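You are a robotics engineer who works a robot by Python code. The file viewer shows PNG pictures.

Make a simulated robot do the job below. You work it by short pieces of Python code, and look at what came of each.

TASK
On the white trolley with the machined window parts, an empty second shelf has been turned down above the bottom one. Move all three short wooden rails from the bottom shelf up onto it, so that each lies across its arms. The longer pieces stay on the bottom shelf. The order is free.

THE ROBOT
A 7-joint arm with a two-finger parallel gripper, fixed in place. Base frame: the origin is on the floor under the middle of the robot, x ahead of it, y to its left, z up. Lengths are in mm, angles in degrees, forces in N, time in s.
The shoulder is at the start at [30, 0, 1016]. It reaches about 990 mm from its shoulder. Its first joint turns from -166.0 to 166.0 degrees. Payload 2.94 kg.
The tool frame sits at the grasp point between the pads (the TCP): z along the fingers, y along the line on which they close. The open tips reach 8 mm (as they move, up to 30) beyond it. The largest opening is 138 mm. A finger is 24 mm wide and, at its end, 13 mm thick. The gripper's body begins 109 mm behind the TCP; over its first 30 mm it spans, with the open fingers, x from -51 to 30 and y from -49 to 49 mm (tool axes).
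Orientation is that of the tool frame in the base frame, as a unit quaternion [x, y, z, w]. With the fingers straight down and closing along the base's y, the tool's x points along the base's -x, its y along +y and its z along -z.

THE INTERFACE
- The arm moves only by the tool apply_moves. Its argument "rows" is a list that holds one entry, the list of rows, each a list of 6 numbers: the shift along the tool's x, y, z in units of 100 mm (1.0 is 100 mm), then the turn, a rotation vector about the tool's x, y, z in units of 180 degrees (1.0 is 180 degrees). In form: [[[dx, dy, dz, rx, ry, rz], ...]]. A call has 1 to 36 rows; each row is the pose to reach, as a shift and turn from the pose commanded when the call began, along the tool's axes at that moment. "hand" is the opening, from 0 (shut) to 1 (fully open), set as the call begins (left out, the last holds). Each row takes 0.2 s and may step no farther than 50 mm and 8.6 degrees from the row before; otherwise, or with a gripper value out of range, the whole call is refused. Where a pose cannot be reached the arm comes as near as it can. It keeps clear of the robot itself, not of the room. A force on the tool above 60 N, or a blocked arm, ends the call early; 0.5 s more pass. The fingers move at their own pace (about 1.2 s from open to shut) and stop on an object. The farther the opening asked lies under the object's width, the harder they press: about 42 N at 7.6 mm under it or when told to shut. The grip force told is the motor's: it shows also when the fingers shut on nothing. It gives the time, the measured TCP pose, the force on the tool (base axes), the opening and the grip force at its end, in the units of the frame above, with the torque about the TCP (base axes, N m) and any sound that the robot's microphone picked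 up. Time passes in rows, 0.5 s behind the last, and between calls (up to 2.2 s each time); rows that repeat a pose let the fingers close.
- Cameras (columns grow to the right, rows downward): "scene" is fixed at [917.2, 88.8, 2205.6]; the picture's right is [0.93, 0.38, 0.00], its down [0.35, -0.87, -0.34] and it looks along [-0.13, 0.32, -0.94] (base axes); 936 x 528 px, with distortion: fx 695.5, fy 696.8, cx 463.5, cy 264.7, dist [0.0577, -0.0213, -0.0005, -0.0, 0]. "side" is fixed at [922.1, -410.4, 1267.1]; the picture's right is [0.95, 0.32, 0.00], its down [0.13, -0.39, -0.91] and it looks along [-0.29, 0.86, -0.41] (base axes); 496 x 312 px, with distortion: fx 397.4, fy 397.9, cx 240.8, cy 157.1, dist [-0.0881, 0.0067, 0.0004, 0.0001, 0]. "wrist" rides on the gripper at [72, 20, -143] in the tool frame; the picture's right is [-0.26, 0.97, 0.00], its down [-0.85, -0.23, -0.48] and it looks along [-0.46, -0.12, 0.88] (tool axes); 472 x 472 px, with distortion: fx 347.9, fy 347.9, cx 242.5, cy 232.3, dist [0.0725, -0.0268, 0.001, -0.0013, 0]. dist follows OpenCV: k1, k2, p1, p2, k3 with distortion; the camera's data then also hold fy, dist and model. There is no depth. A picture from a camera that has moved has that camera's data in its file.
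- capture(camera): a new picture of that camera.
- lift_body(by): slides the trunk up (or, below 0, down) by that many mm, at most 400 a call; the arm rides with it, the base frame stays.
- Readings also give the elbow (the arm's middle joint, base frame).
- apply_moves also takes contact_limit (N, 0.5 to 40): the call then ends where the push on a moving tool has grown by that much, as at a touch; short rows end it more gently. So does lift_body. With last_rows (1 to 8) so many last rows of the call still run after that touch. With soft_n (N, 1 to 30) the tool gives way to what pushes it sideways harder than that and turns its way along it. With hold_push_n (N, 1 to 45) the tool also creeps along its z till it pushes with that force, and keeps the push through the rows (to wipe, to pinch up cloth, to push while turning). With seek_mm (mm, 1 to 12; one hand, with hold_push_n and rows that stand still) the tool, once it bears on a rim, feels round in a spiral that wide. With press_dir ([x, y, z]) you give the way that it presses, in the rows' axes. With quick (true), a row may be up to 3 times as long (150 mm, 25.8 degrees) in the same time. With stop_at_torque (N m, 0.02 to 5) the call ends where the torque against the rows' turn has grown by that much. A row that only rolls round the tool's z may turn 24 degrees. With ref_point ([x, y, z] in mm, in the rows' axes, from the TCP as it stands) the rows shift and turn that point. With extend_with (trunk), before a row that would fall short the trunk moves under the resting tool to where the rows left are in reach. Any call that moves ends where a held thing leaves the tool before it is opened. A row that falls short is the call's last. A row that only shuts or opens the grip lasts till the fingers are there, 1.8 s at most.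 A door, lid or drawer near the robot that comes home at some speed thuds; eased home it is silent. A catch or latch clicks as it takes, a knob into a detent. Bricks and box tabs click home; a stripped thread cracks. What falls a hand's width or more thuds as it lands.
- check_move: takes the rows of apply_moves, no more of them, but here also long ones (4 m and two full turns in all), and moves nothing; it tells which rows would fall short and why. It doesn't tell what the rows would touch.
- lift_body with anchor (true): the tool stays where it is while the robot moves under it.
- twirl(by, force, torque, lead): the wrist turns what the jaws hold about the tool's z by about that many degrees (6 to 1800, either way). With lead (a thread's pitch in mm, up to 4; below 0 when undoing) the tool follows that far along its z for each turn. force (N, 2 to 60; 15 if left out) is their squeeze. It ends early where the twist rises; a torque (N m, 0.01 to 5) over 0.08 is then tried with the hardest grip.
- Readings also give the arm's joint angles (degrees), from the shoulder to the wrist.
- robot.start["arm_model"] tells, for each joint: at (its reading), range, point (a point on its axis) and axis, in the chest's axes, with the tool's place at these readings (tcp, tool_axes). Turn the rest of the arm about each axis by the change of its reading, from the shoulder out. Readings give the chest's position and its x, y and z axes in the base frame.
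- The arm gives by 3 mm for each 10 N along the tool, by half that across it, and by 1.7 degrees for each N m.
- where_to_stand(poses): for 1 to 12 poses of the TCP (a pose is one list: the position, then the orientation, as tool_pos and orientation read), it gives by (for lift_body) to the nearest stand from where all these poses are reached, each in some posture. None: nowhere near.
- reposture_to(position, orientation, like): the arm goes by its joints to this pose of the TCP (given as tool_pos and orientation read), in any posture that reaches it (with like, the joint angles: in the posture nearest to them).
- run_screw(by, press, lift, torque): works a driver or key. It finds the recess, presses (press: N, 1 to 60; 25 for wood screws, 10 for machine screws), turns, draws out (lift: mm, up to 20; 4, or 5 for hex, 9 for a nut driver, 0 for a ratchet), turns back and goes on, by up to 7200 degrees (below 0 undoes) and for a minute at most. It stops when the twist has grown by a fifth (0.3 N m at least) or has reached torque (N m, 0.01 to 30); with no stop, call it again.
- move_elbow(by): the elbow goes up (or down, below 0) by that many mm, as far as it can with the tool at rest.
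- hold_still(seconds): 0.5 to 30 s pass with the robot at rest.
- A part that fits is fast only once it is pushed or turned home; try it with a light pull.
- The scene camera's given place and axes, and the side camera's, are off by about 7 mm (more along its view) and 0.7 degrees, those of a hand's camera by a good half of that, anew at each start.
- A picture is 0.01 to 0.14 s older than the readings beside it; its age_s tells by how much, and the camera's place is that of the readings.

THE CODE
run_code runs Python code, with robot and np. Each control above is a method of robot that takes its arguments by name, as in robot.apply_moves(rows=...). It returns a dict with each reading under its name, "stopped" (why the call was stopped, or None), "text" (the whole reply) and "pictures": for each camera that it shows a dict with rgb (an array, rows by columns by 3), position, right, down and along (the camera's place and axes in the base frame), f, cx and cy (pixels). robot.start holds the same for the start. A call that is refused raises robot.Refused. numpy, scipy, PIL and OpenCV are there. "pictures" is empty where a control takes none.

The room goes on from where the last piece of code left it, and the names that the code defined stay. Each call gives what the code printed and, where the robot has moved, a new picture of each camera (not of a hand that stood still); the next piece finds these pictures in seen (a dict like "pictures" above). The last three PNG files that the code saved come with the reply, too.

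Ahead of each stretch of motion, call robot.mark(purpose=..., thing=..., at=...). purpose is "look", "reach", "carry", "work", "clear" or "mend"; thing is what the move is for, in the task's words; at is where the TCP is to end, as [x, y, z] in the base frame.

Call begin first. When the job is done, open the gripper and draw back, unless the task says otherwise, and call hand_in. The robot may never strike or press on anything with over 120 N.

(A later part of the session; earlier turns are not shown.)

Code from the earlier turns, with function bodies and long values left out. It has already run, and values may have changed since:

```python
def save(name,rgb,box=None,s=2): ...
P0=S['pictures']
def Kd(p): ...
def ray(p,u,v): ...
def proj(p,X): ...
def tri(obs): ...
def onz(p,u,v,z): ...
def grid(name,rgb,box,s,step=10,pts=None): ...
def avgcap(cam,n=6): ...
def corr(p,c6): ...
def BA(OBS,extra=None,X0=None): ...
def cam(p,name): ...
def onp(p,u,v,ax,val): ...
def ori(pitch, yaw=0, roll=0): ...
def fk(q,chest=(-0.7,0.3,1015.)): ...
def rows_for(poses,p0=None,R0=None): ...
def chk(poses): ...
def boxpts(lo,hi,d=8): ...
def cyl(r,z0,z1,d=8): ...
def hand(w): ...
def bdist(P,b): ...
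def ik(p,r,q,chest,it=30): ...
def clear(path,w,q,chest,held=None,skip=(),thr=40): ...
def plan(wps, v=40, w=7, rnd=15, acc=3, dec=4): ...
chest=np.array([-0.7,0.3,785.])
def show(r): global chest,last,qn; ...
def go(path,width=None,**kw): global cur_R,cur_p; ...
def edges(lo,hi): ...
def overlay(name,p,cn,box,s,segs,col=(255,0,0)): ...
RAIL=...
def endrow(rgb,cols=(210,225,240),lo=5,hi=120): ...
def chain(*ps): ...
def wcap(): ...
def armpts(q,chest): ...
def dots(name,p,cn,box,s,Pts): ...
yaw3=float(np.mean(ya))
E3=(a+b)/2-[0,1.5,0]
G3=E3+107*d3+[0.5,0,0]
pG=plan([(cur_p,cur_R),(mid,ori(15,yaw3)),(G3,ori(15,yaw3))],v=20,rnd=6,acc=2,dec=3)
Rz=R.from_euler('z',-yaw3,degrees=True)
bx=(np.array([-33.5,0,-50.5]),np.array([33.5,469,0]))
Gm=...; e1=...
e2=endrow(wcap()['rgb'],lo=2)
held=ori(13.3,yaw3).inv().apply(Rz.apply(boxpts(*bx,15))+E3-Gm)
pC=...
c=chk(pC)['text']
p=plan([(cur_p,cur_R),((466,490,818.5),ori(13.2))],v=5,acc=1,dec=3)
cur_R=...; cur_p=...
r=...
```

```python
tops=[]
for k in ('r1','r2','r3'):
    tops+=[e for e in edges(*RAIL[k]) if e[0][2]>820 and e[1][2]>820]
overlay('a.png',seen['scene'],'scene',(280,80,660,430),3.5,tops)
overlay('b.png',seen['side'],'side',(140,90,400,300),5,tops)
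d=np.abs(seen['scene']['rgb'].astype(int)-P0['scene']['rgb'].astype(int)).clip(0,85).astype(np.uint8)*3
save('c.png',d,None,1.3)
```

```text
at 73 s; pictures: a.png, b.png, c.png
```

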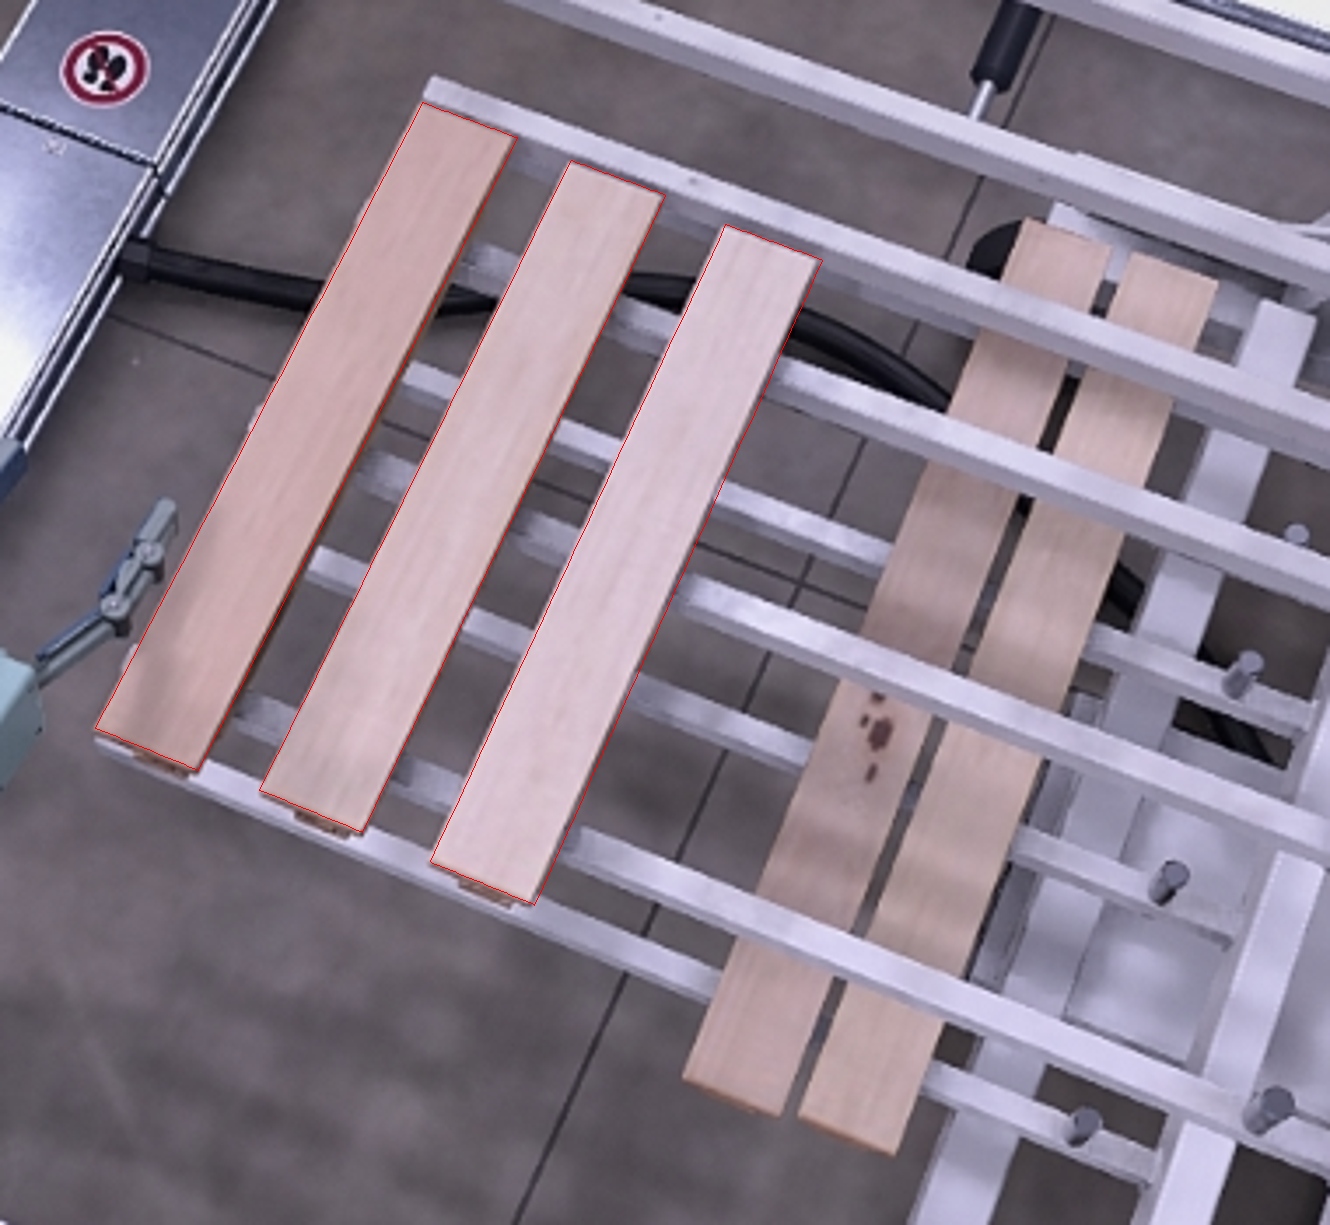

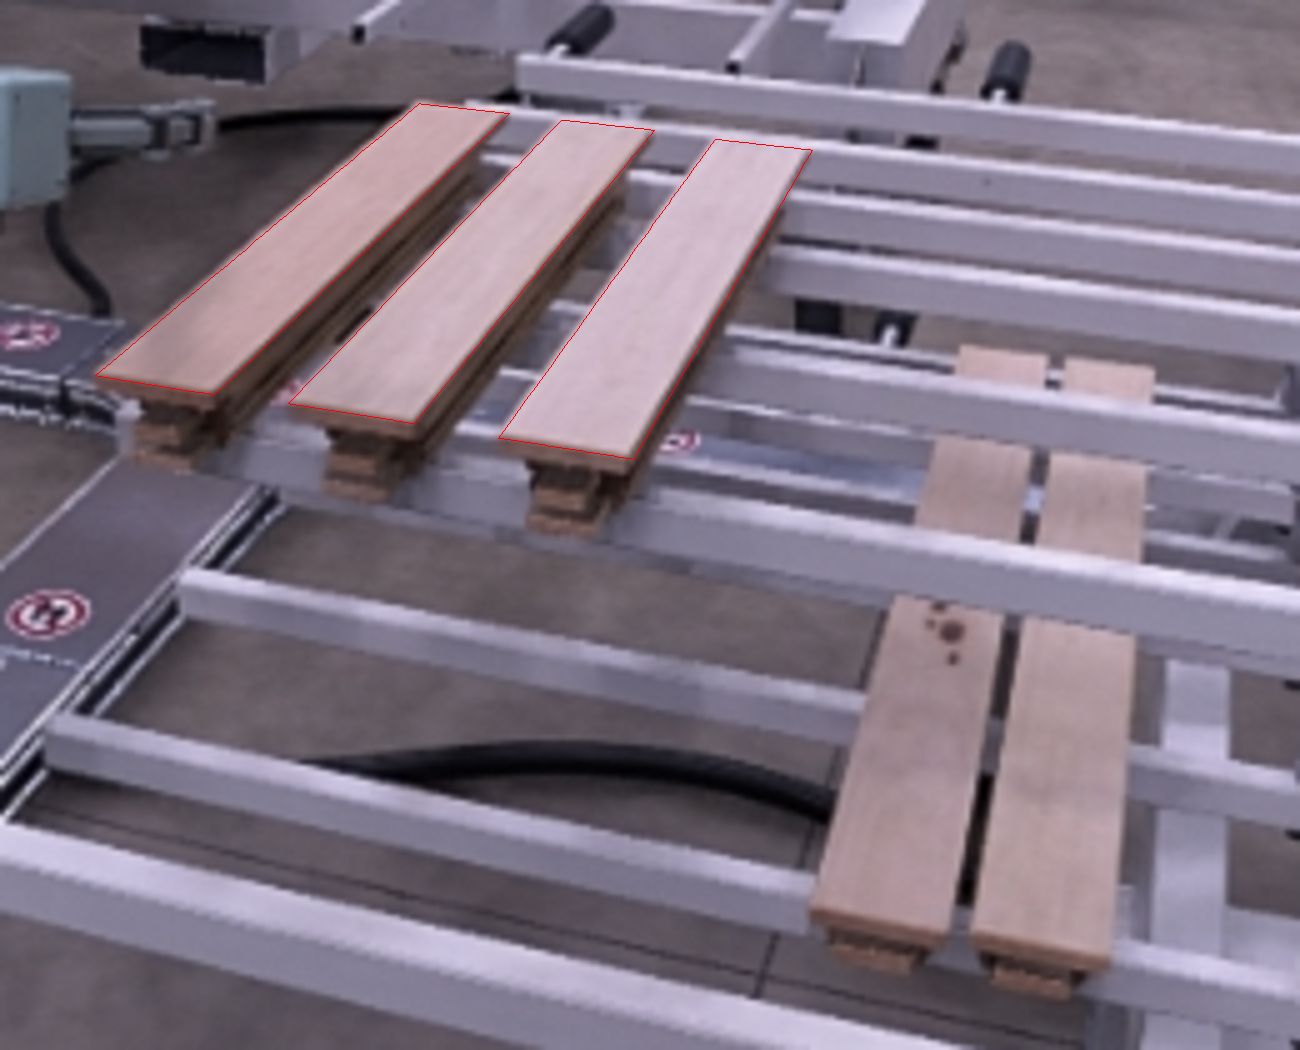

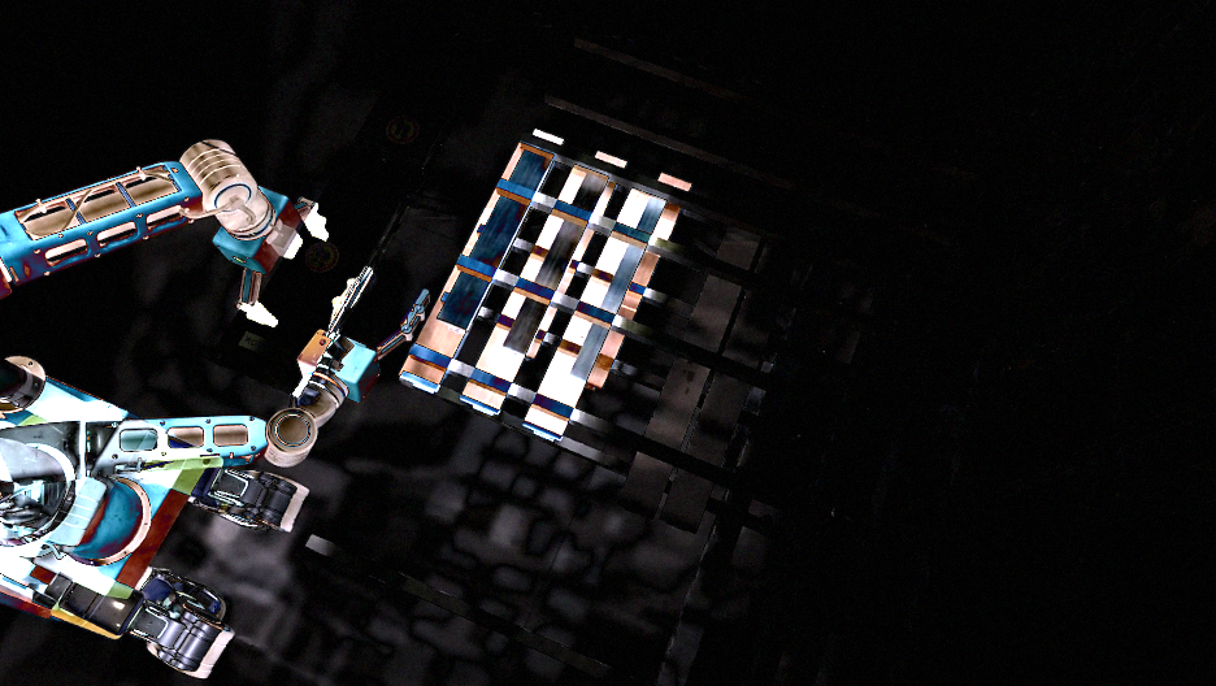

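Request:
hand_in()

```text
Handed in.
```

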